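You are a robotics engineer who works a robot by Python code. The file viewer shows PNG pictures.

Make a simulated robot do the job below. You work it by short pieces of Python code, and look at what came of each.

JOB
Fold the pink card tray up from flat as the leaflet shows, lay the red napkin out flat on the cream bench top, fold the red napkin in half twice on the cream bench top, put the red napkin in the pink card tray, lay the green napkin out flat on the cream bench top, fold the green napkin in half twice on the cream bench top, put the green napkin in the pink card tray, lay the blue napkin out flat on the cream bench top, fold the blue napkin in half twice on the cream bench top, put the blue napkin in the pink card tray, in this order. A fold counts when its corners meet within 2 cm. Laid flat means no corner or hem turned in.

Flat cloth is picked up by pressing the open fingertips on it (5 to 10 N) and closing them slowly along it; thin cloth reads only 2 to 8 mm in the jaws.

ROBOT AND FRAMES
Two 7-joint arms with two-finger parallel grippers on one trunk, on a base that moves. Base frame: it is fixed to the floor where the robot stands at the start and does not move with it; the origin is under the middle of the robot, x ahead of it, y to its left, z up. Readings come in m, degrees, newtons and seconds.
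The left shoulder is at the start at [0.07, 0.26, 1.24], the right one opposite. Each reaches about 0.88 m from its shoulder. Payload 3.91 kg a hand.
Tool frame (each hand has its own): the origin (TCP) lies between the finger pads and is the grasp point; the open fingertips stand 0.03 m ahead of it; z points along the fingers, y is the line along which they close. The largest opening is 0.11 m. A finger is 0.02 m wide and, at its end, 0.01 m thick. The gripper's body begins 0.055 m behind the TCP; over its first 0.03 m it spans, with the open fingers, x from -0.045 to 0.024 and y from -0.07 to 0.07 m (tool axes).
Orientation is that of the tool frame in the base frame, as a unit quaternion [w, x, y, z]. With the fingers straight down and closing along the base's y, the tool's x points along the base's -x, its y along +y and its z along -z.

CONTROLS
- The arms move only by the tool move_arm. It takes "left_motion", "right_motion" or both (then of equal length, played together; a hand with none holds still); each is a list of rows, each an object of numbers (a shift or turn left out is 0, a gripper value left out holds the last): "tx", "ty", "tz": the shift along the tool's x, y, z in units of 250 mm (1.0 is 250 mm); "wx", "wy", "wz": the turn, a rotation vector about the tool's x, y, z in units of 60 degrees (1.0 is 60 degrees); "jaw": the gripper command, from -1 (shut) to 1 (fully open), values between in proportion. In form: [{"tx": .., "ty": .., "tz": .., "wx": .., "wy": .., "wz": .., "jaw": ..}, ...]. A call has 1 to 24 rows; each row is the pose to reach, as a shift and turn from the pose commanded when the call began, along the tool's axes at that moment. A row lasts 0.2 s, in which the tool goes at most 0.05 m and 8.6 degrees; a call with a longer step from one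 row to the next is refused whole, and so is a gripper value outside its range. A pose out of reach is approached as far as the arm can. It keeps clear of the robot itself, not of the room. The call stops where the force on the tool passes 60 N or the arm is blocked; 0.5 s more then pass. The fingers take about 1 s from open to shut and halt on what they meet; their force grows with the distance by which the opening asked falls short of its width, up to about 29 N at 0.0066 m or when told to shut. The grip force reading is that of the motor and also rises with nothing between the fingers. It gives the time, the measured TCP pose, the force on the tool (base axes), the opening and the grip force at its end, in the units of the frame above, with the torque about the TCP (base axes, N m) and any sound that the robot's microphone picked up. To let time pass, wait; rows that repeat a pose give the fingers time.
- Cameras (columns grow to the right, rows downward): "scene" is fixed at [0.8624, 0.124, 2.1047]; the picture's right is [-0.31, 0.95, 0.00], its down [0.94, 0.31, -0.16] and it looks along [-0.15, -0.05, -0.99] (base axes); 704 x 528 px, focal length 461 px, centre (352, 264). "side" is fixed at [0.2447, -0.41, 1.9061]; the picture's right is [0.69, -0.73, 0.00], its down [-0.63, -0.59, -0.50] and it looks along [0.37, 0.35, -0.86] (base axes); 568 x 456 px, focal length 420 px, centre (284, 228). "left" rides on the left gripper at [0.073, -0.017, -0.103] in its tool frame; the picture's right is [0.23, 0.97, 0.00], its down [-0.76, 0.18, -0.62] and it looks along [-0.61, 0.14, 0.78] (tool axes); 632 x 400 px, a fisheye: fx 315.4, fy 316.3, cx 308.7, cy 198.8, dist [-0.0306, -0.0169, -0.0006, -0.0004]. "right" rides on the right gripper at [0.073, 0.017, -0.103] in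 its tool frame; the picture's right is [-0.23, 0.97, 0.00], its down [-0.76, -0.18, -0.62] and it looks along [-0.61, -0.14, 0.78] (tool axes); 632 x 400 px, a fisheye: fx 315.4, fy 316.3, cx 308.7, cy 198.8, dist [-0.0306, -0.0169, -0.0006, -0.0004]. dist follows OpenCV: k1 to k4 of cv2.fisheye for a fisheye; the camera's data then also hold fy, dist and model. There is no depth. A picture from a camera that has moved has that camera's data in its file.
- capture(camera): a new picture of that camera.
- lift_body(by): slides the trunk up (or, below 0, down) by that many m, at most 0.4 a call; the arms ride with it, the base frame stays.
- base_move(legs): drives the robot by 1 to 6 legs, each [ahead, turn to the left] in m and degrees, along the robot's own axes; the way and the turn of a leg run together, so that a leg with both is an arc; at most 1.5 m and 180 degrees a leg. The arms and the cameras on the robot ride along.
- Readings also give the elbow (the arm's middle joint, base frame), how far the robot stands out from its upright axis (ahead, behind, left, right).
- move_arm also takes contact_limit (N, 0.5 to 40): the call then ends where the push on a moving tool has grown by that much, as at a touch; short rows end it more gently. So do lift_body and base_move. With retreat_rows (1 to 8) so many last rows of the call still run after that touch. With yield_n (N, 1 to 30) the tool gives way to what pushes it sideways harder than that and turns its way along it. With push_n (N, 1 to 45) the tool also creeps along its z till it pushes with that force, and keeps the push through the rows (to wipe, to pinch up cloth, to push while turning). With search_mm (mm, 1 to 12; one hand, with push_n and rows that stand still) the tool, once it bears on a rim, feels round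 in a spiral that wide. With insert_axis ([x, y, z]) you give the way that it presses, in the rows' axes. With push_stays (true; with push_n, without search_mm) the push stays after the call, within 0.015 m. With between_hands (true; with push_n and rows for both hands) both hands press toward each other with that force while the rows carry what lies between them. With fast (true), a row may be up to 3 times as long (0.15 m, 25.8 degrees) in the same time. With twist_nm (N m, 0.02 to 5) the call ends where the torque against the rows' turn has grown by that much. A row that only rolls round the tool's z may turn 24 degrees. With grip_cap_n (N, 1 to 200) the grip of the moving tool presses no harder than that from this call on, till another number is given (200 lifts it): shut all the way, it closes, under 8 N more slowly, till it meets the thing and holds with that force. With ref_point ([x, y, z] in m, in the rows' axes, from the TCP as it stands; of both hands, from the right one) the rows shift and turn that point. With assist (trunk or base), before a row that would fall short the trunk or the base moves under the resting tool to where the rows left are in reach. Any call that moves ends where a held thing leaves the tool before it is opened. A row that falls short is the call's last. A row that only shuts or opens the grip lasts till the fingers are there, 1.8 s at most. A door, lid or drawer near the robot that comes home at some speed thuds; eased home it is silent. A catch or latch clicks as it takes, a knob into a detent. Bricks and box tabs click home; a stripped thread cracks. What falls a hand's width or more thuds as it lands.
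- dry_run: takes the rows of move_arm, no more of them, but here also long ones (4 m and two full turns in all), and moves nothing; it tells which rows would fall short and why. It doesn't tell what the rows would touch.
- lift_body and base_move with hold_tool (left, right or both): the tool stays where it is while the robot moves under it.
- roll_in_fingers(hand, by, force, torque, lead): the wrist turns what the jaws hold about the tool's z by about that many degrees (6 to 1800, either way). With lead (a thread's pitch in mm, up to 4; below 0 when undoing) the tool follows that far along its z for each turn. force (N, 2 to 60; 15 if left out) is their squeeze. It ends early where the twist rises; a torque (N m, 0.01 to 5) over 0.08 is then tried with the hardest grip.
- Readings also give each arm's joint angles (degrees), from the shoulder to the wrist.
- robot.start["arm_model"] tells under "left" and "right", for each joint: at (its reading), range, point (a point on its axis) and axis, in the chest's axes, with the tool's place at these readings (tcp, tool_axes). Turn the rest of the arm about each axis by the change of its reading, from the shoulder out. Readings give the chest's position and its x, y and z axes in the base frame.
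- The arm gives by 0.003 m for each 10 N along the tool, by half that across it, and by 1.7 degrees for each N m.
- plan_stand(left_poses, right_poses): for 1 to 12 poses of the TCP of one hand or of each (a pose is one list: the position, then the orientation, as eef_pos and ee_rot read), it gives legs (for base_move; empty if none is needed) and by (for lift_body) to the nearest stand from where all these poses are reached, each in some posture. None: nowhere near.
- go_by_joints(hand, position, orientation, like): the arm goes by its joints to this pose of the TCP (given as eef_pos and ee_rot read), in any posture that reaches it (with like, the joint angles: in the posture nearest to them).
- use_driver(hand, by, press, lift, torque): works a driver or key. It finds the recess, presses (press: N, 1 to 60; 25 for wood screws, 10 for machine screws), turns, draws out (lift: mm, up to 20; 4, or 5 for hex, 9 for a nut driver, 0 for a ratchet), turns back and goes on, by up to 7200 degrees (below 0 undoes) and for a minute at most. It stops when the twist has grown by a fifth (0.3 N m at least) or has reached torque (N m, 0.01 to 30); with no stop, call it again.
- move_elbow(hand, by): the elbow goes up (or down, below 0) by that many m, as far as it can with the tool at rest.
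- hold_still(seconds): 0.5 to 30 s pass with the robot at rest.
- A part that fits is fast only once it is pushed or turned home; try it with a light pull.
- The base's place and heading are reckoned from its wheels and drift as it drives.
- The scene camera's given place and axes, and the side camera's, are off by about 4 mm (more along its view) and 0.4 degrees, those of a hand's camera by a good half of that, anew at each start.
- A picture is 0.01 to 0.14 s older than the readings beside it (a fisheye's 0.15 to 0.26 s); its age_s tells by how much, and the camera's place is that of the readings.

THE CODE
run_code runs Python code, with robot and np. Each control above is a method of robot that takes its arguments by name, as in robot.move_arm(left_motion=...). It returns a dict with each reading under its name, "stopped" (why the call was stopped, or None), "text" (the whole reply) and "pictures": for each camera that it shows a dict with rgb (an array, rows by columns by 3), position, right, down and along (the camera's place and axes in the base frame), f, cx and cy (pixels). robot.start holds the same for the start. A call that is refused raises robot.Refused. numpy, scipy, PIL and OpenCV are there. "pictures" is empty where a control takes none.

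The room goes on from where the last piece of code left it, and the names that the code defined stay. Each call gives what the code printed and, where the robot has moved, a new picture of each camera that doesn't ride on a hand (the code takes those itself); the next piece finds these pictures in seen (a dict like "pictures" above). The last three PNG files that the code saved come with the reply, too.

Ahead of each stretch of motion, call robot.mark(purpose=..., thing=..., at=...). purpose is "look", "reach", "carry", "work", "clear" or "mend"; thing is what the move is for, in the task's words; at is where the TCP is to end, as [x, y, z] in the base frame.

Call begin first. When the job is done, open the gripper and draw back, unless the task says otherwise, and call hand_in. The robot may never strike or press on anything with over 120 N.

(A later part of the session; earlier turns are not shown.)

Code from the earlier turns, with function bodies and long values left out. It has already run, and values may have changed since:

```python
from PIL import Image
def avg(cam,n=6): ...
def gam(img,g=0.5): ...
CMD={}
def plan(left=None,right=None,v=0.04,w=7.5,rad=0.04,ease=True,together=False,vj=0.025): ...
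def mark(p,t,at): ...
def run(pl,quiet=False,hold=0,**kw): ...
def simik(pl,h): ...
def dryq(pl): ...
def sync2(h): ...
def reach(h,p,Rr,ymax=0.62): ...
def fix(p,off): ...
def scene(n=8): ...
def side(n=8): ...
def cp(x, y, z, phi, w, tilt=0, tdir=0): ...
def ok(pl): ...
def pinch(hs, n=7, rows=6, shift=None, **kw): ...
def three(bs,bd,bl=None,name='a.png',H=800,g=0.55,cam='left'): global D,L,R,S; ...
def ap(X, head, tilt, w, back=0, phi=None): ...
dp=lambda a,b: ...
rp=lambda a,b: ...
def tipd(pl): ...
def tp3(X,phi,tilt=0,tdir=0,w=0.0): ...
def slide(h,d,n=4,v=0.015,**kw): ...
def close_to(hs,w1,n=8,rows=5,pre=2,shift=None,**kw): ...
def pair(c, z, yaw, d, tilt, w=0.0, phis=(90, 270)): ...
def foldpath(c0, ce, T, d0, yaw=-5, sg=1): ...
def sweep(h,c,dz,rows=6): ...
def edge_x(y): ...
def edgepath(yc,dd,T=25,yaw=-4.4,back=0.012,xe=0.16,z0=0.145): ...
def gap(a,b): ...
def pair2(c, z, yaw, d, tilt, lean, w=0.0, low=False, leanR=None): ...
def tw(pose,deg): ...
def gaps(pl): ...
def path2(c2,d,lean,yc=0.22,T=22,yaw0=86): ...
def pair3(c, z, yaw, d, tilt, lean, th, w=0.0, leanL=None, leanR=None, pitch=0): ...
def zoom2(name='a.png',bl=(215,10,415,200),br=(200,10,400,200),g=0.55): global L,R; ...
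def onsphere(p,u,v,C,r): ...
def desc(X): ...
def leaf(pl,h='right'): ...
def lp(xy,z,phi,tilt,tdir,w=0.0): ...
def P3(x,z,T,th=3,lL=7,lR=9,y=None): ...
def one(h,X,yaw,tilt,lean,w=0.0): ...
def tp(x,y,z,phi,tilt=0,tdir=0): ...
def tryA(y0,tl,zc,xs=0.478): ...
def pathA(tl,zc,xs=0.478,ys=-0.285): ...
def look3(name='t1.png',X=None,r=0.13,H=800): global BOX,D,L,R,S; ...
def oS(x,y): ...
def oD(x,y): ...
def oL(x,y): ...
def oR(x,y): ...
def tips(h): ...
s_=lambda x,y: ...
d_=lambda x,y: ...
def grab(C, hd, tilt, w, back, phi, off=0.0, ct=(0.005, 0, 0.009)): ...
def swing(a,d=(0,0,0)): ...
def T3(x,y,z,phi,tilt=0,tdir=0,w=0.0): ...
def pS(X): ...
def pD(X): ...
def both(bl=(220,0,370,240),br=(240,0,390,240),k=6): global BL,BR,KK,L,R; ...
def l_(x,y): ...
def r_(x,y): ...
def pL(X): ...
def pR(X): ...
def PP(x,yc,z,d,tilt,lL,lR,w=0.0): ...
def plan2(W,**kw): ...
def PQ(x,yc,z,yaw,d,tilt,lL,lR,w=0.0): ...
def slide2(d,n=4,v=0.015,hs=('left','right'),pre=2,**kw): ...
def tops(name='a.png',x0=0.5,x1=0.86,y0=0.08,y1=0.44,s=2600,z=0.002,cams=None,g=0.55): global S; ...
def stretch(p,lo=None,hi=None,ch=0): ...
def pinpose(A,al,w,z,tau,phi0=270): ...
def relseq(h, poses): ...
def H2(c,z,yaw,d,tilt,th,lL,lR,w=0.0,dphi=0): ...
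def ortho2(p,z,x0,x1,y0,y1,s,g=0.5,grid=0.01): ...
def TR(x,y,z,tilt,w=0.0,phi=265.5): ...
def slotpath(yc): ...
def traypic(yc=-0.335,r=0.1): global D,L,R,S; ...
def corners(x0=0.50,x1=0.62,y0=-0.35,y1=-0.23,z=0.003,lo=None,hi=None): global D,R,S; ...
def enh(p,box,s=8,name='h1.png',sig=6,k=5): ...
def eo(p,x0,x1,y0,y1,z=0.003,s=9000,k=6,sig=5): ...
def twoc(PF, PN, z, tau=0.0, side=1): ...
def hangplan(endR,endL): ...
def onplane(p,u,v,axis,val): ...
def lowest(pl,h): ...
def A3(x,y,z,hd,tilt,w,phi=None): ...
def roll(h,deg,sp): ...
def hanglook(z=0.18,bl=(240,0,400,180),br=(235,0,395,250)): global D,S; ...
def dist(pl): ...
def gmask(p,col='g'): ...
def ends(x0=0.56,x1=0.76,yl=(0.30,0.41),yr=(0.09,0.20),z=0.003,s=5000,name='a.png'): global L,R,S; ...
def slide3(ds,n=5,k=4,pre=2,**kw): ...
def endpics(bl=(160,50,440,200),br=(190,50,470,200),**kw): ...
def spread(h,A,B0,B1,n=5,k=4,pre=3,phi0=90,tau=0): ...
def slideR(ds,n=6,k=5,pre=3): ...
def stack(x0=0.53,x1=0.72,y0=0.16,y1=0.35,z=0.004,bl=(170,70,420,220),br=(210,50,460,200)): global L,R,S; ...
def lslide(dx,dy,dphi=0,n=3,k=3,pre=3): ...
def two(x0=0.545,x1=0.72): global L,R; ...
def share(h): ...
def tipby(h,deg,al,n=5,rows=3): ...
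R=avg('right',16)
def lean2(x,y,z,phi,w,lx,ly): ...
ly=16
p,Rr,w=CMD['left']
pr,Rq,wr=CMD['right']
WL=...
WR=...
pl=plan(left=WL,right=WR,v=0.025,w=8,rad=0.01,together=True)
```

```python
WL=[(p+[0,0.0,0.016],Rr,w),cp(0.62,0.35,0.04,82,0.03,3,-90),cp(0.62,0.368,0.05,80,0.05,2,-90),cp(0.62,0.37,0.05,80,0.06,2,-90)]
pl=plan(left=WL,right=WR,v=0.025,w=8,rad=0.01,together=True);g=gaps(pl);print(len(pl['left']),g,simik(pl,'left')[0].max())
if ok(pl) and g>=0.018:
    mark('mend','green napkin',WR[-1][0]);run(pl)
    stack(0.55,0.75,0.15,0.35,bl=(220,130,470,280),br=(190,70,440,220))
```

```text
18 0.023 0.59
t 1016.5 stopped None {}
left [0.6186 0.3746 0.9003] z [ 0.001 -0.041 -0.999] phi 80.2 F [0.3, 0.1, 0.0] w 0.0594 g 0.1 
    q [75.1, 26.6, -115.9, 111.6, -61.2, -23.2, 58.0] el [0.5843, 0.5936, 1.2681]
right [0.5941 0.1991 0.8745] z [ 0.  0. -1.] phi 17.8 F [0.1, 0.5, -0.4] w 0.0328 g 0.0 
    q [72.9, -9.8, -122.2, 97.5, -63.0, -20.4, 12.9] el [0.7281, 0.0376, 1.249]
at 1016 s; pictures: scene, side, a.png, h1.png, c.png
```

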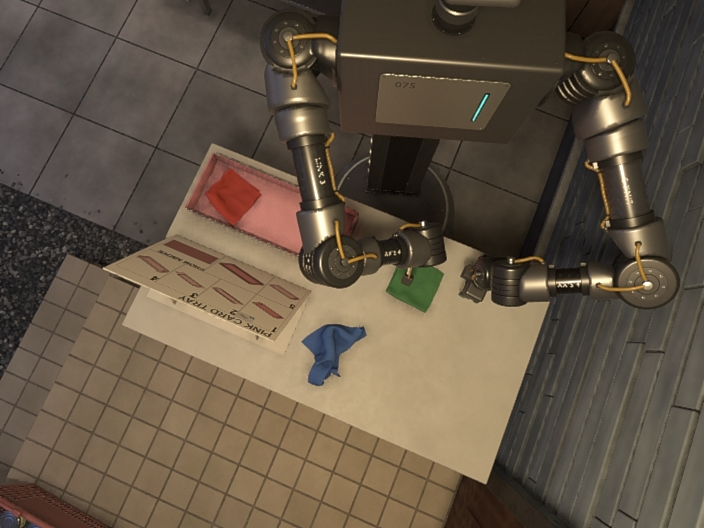

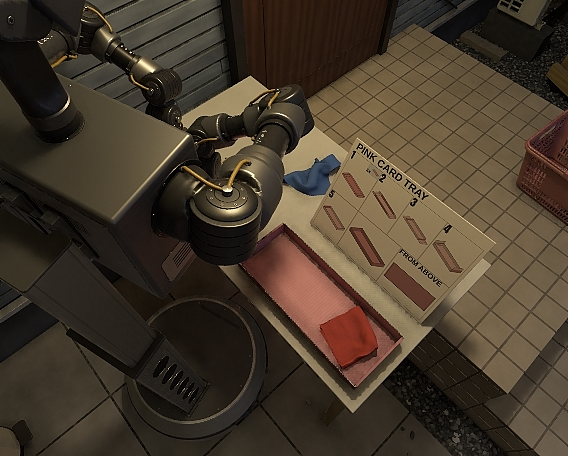

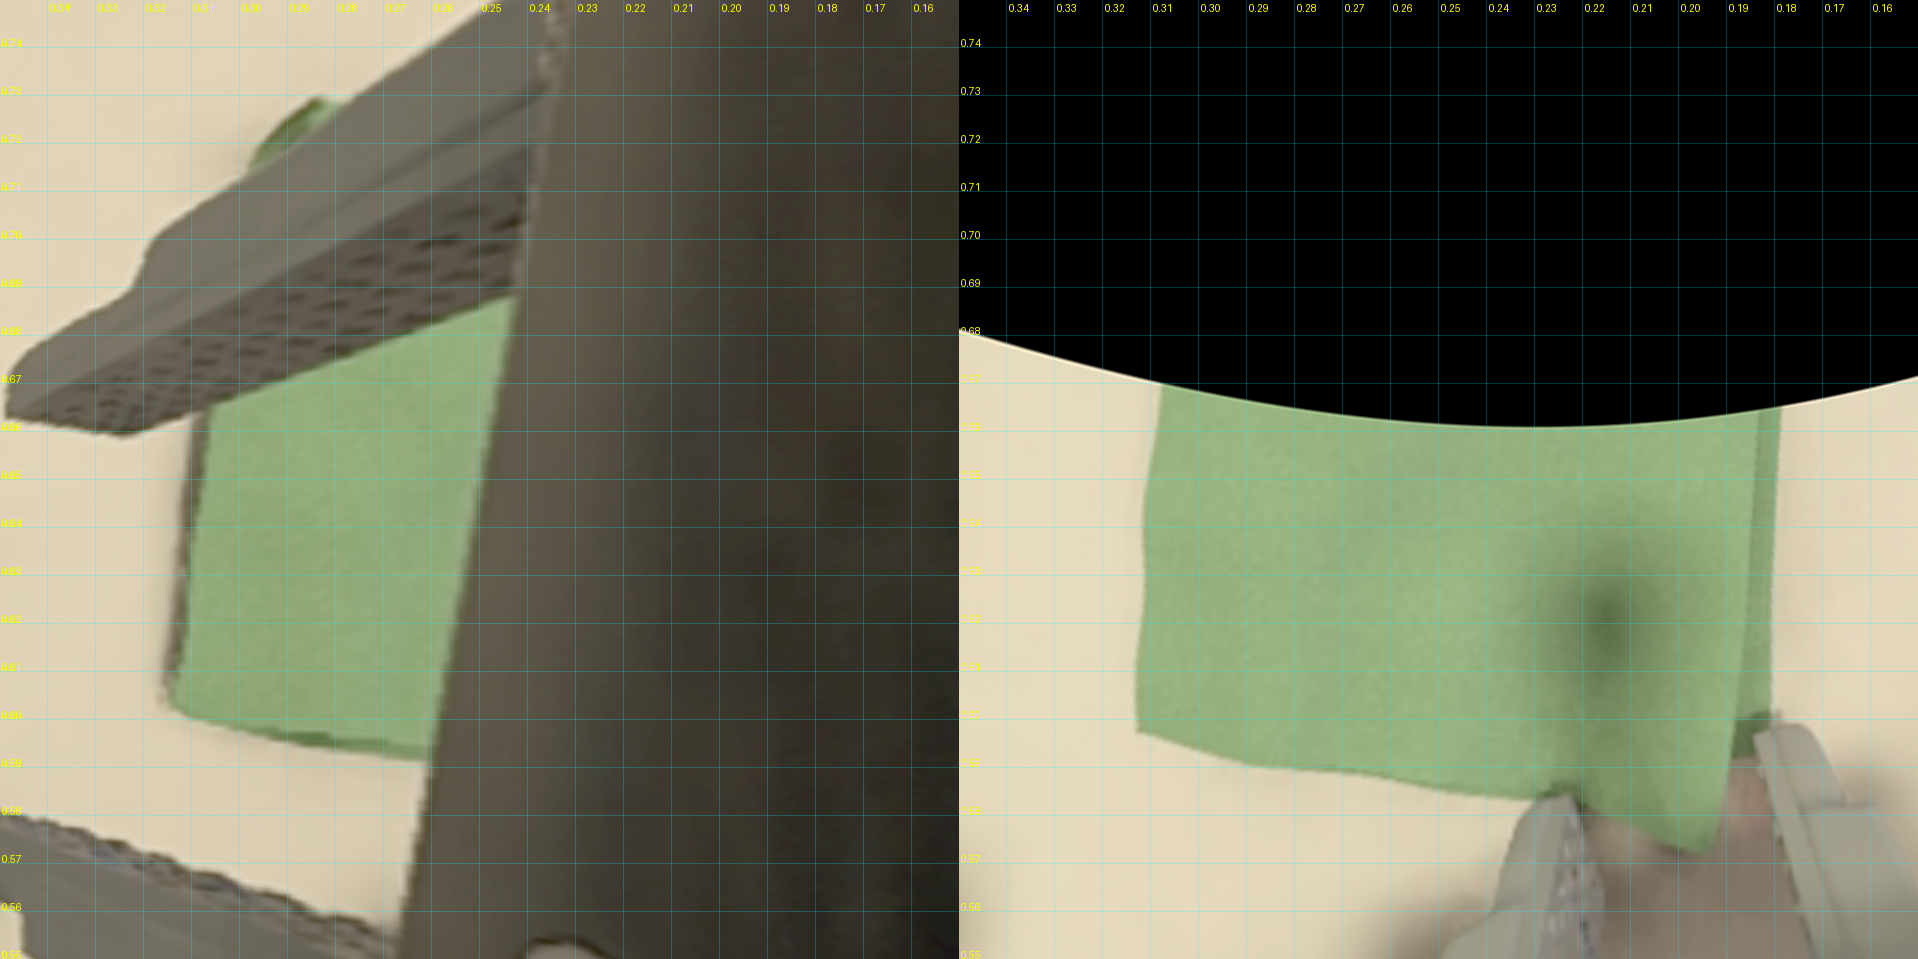

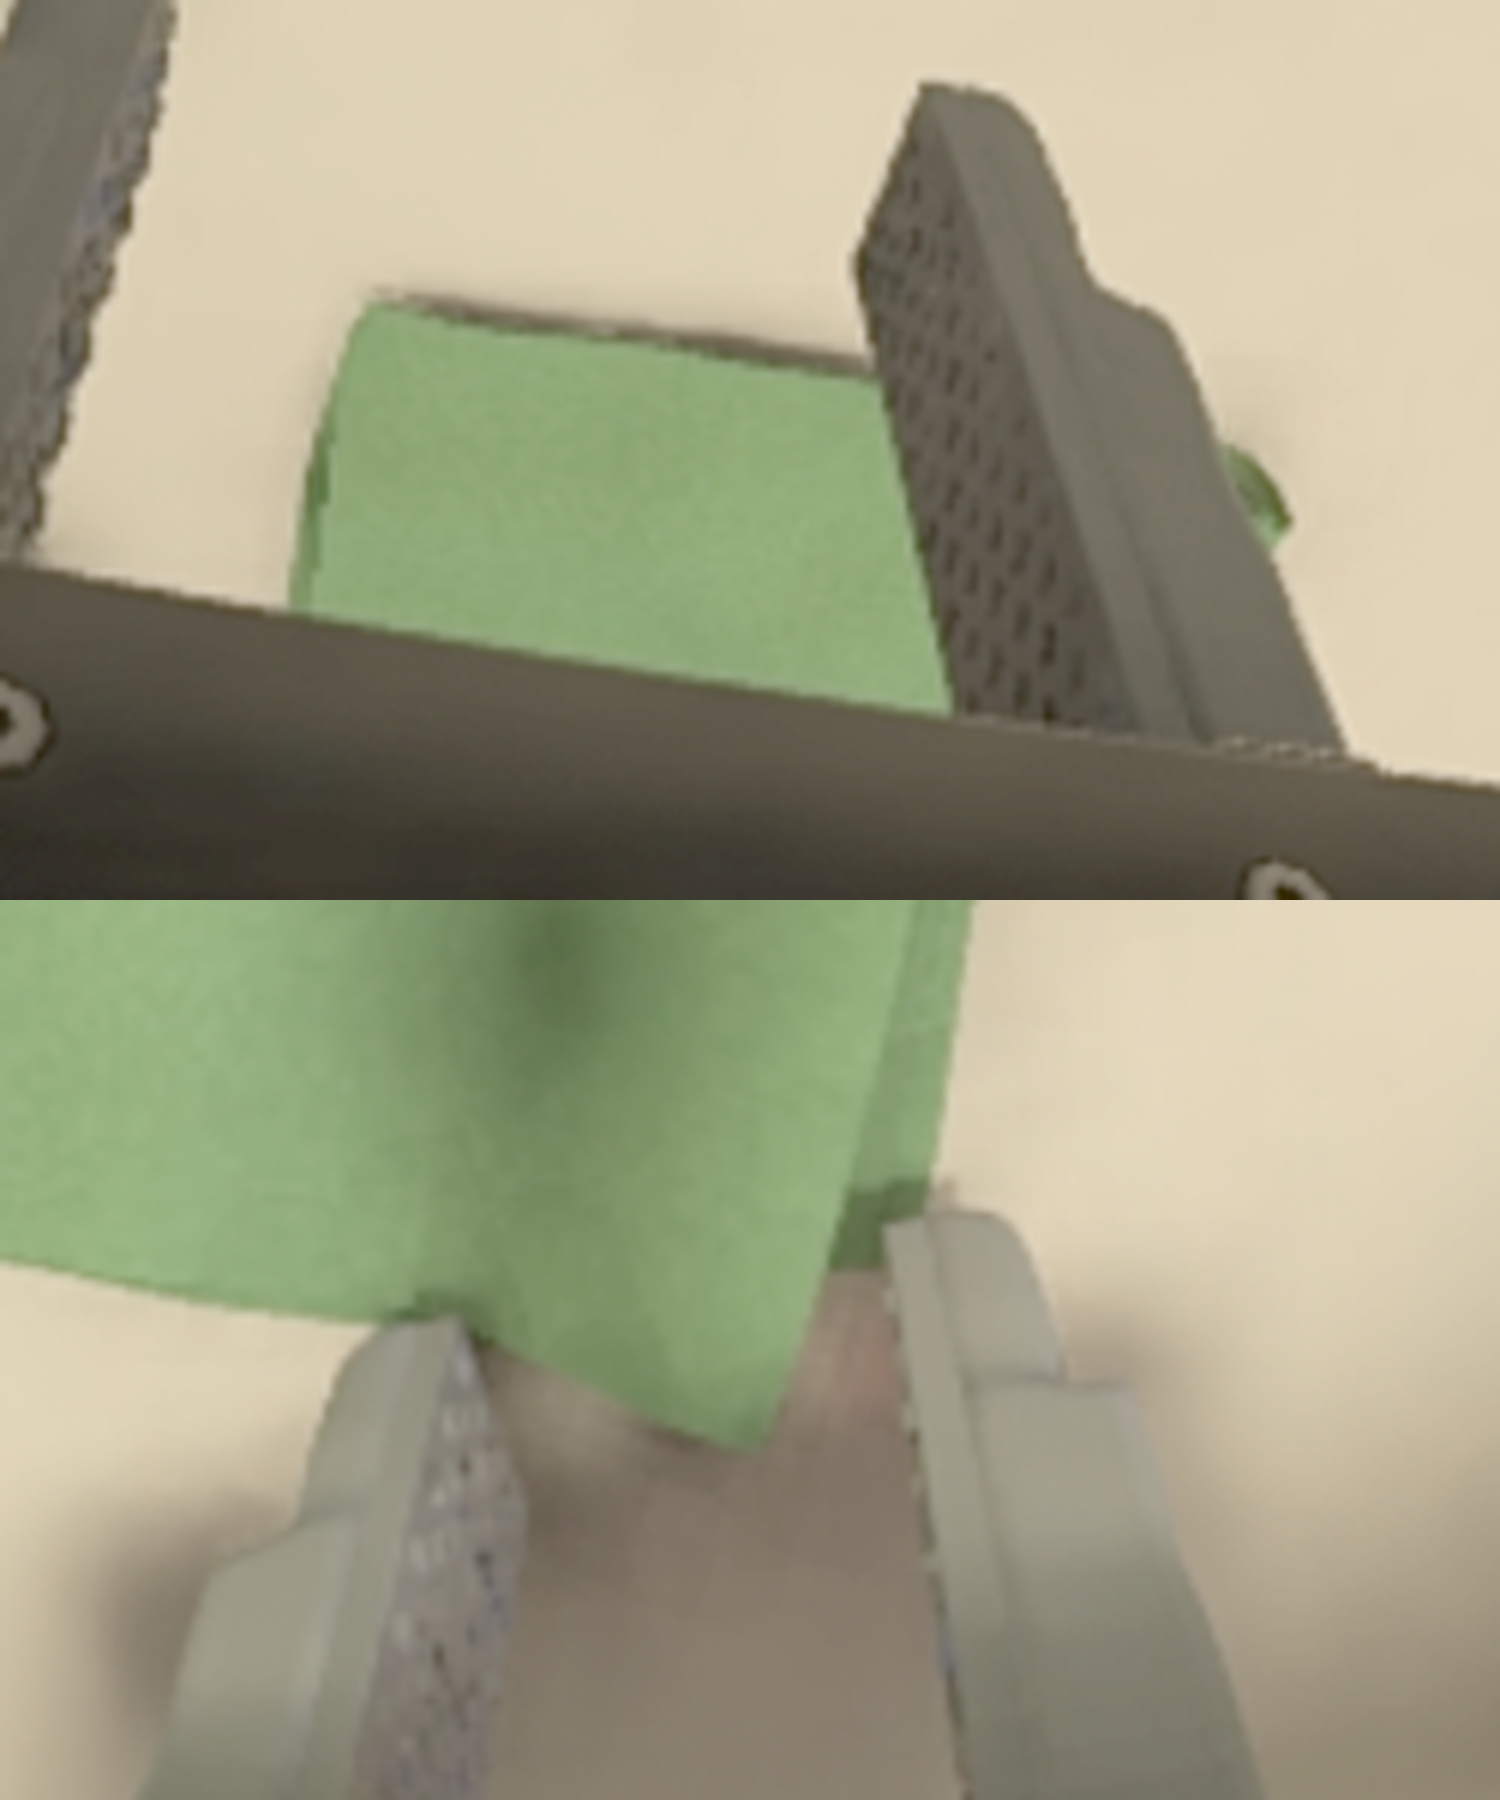

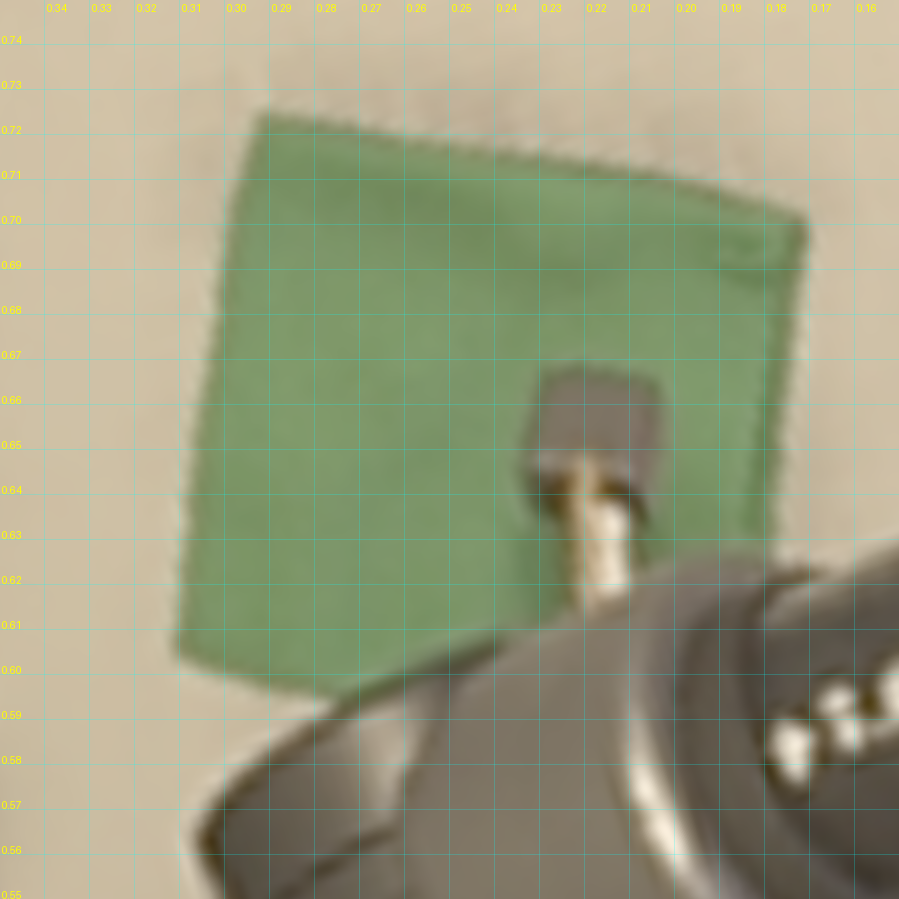

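```python
def pp2(A,B,z,lx=0,ly=0,phi0=270):
    A=np.array(A);B=np.array(B);d=B-A;c=(A+B)/2
    return lean2(c[0],c[1],z,phi0+np.degrees(np.arctan2(d[1],d[0])),np.linalg.norm(d)-0.015,lx,ly) if (lx or ly) else cp(c[0],c[1],z,phi0+np.degrees(np.arctan2(d[1],d[0])),np.linalg.norm(d)-0.015)
A=(0.5935,0.1795);B0=(0.5845,0.229)
WR=[pp2(A,B0,0.018,-1.5,-0.3),pp2(A,B0,0.003,-1.5,-0.3)]
pl=plan(right=WR,v=0.012,rad=0.004);print(dryq(pl))
mark('mend','green napkin',WR[-1][0]);run(pl)
def rv(x0=0.555,x1=0.635,y0=0.16,y1=0.25,z=0.002,box=(200,50,440,200),h='right'):
    global R
    R=avg(h,14);a=ortho2(R,z,x0,x1,y0,y1,900/(y1-y0),0.45,0.01);b=Image.fromarray(gam(R['rgb'],0.45)).crop(box);b=b.resize((b.width*4,b.height*4),Image.LANCZOS)
    im=Image.new('RGB',(a.width+b.width,max(a.height,b.height)));im.paste(a,(0,0));im.paste(b,(a.width,0));im.save('a.png')
rv()
```

```text
every row is in reach
t 1017.5 stopped None {}
left [0.6186 0.3743 0.9003] z [ 0.001 -0.041 -0.999] phi 80.2 F [-0.4, 0.5, -0.4] w 0.0594 g 0.1 
    q [75.1, 26.6, -115.9, 111.6, -61.2, -23.2, 58.0] el [0.5843, 0.5936, 1.2681]
right [0.5896 0.2052 0.8539] z [-0.025 -0.008 -1.   ] phi 10.1 F [0.0, -0.4, 0.4] w 0.0359 g 0.1 
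    q [69.5, -10.1, -122.0, 92.1, -62.2, -19.7, 16.0] el [0.7217, 0.0383, 1.2276]
at 1018 s; pictures: scene, side, a.png
```

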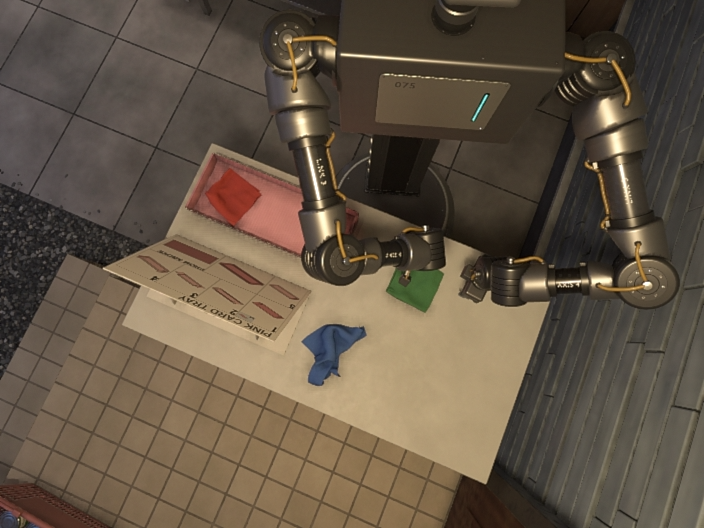

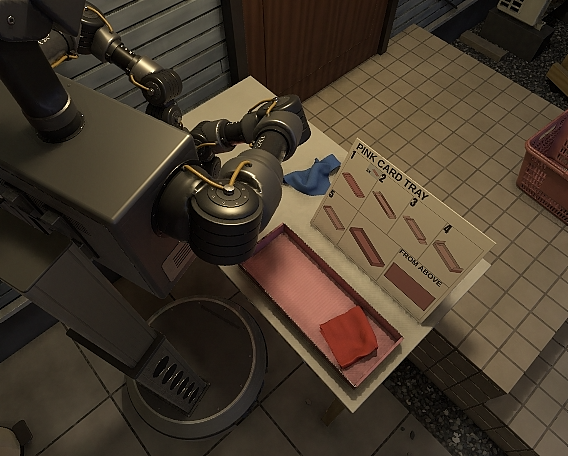

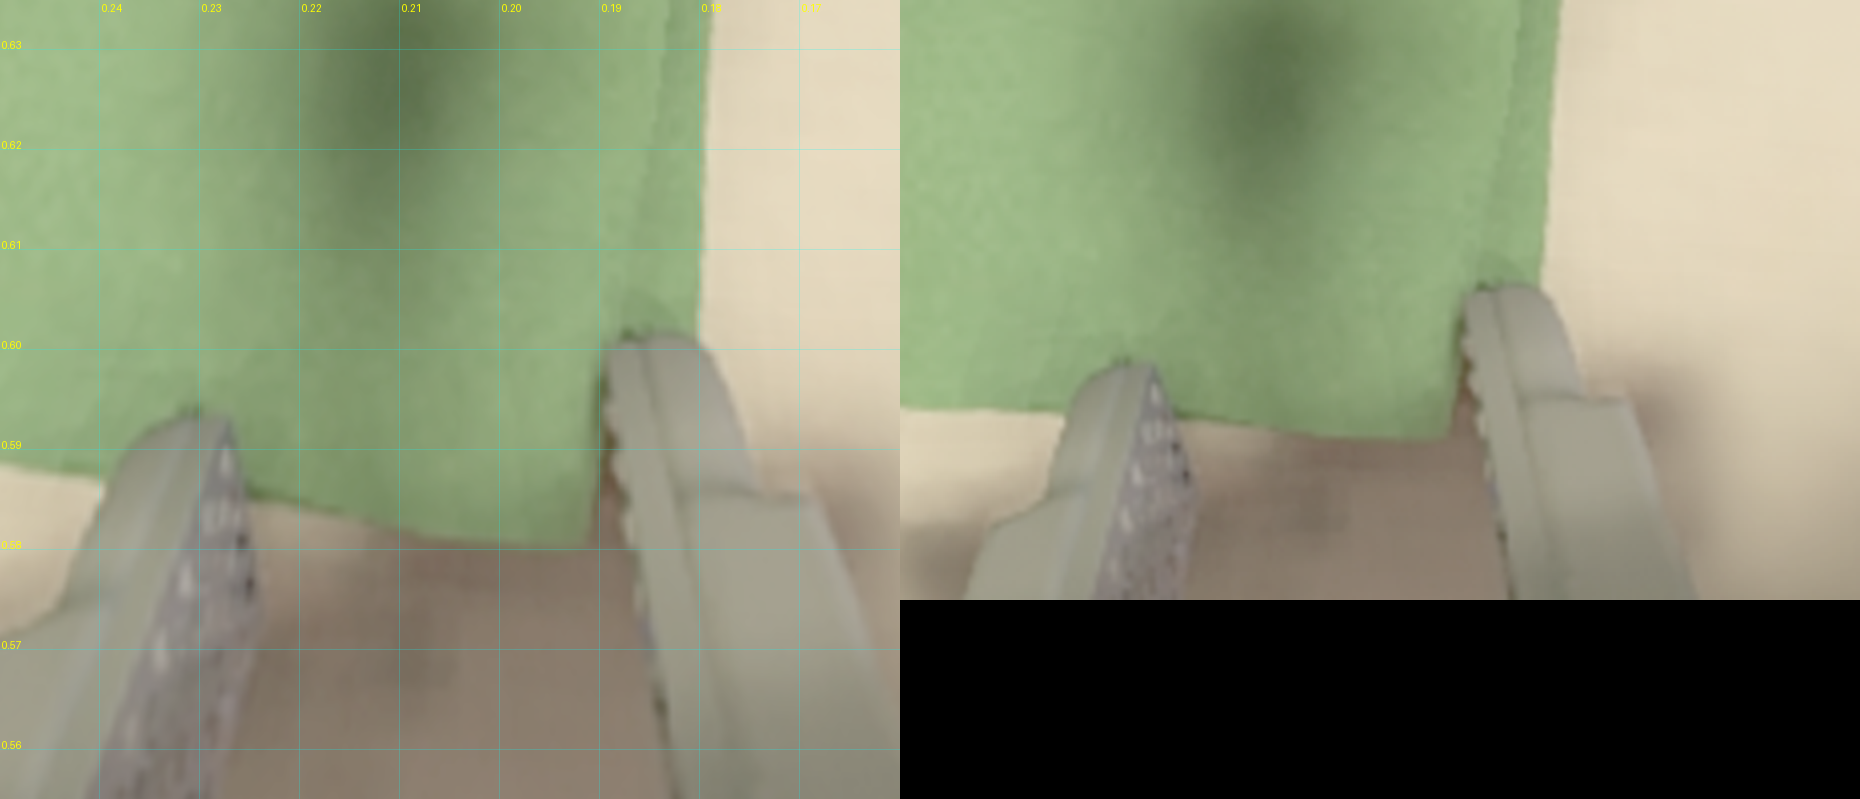

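```python
pr,Rq,wr=CMD['right']
WR=[(pr+[0,0,0.018],Rq,wr),cp(0.605,0.185,0.04,330,0.045),cp(0.63,0.16,0.055,265,0.075,8,90)]
pl=plan(right=WR,v=0.025,w=8,rad=0.01);print(len(pl['right']),dryq(pl),round(min(gap(tuple(CMD['left']),b) for b in pl['right']),4))
mark('clear','green napkin',WR[-1][0]);run(pl)
stack(0.55,0.75,0.15,0.35,bl=(220,130,470,280),br=(190,110,440,260))
```

```text
16 every row is in reach 0.0523
t 1021.0 stopped None {}
left [0.6186 0.3743 0.9002] z [ 0.001 -0.041 -0.999] phi 80.2 F [0.1, 0.6, -0.3] w 0.0594 g 0.0 
    q [75.1, 26.6, -115.9, 111.6, -61.3, -23.2, 58.0] el [0.5843, 0.5936, 1.2681]
right [0.6318 0.156  0.9075] z [-0.    0.14 -0.99] phi -95.7 F [-0.6, 0.5, -0.6] w 0.0749 g 0.0 
    q [67.2, 8.7, -106.1, 109.1, -70.4, -30.8, 115.7] el [0.7548, -0.0772, 1.2159]
at 1021 s; pictures: scene, side, a.png, h1.png, c.png
```

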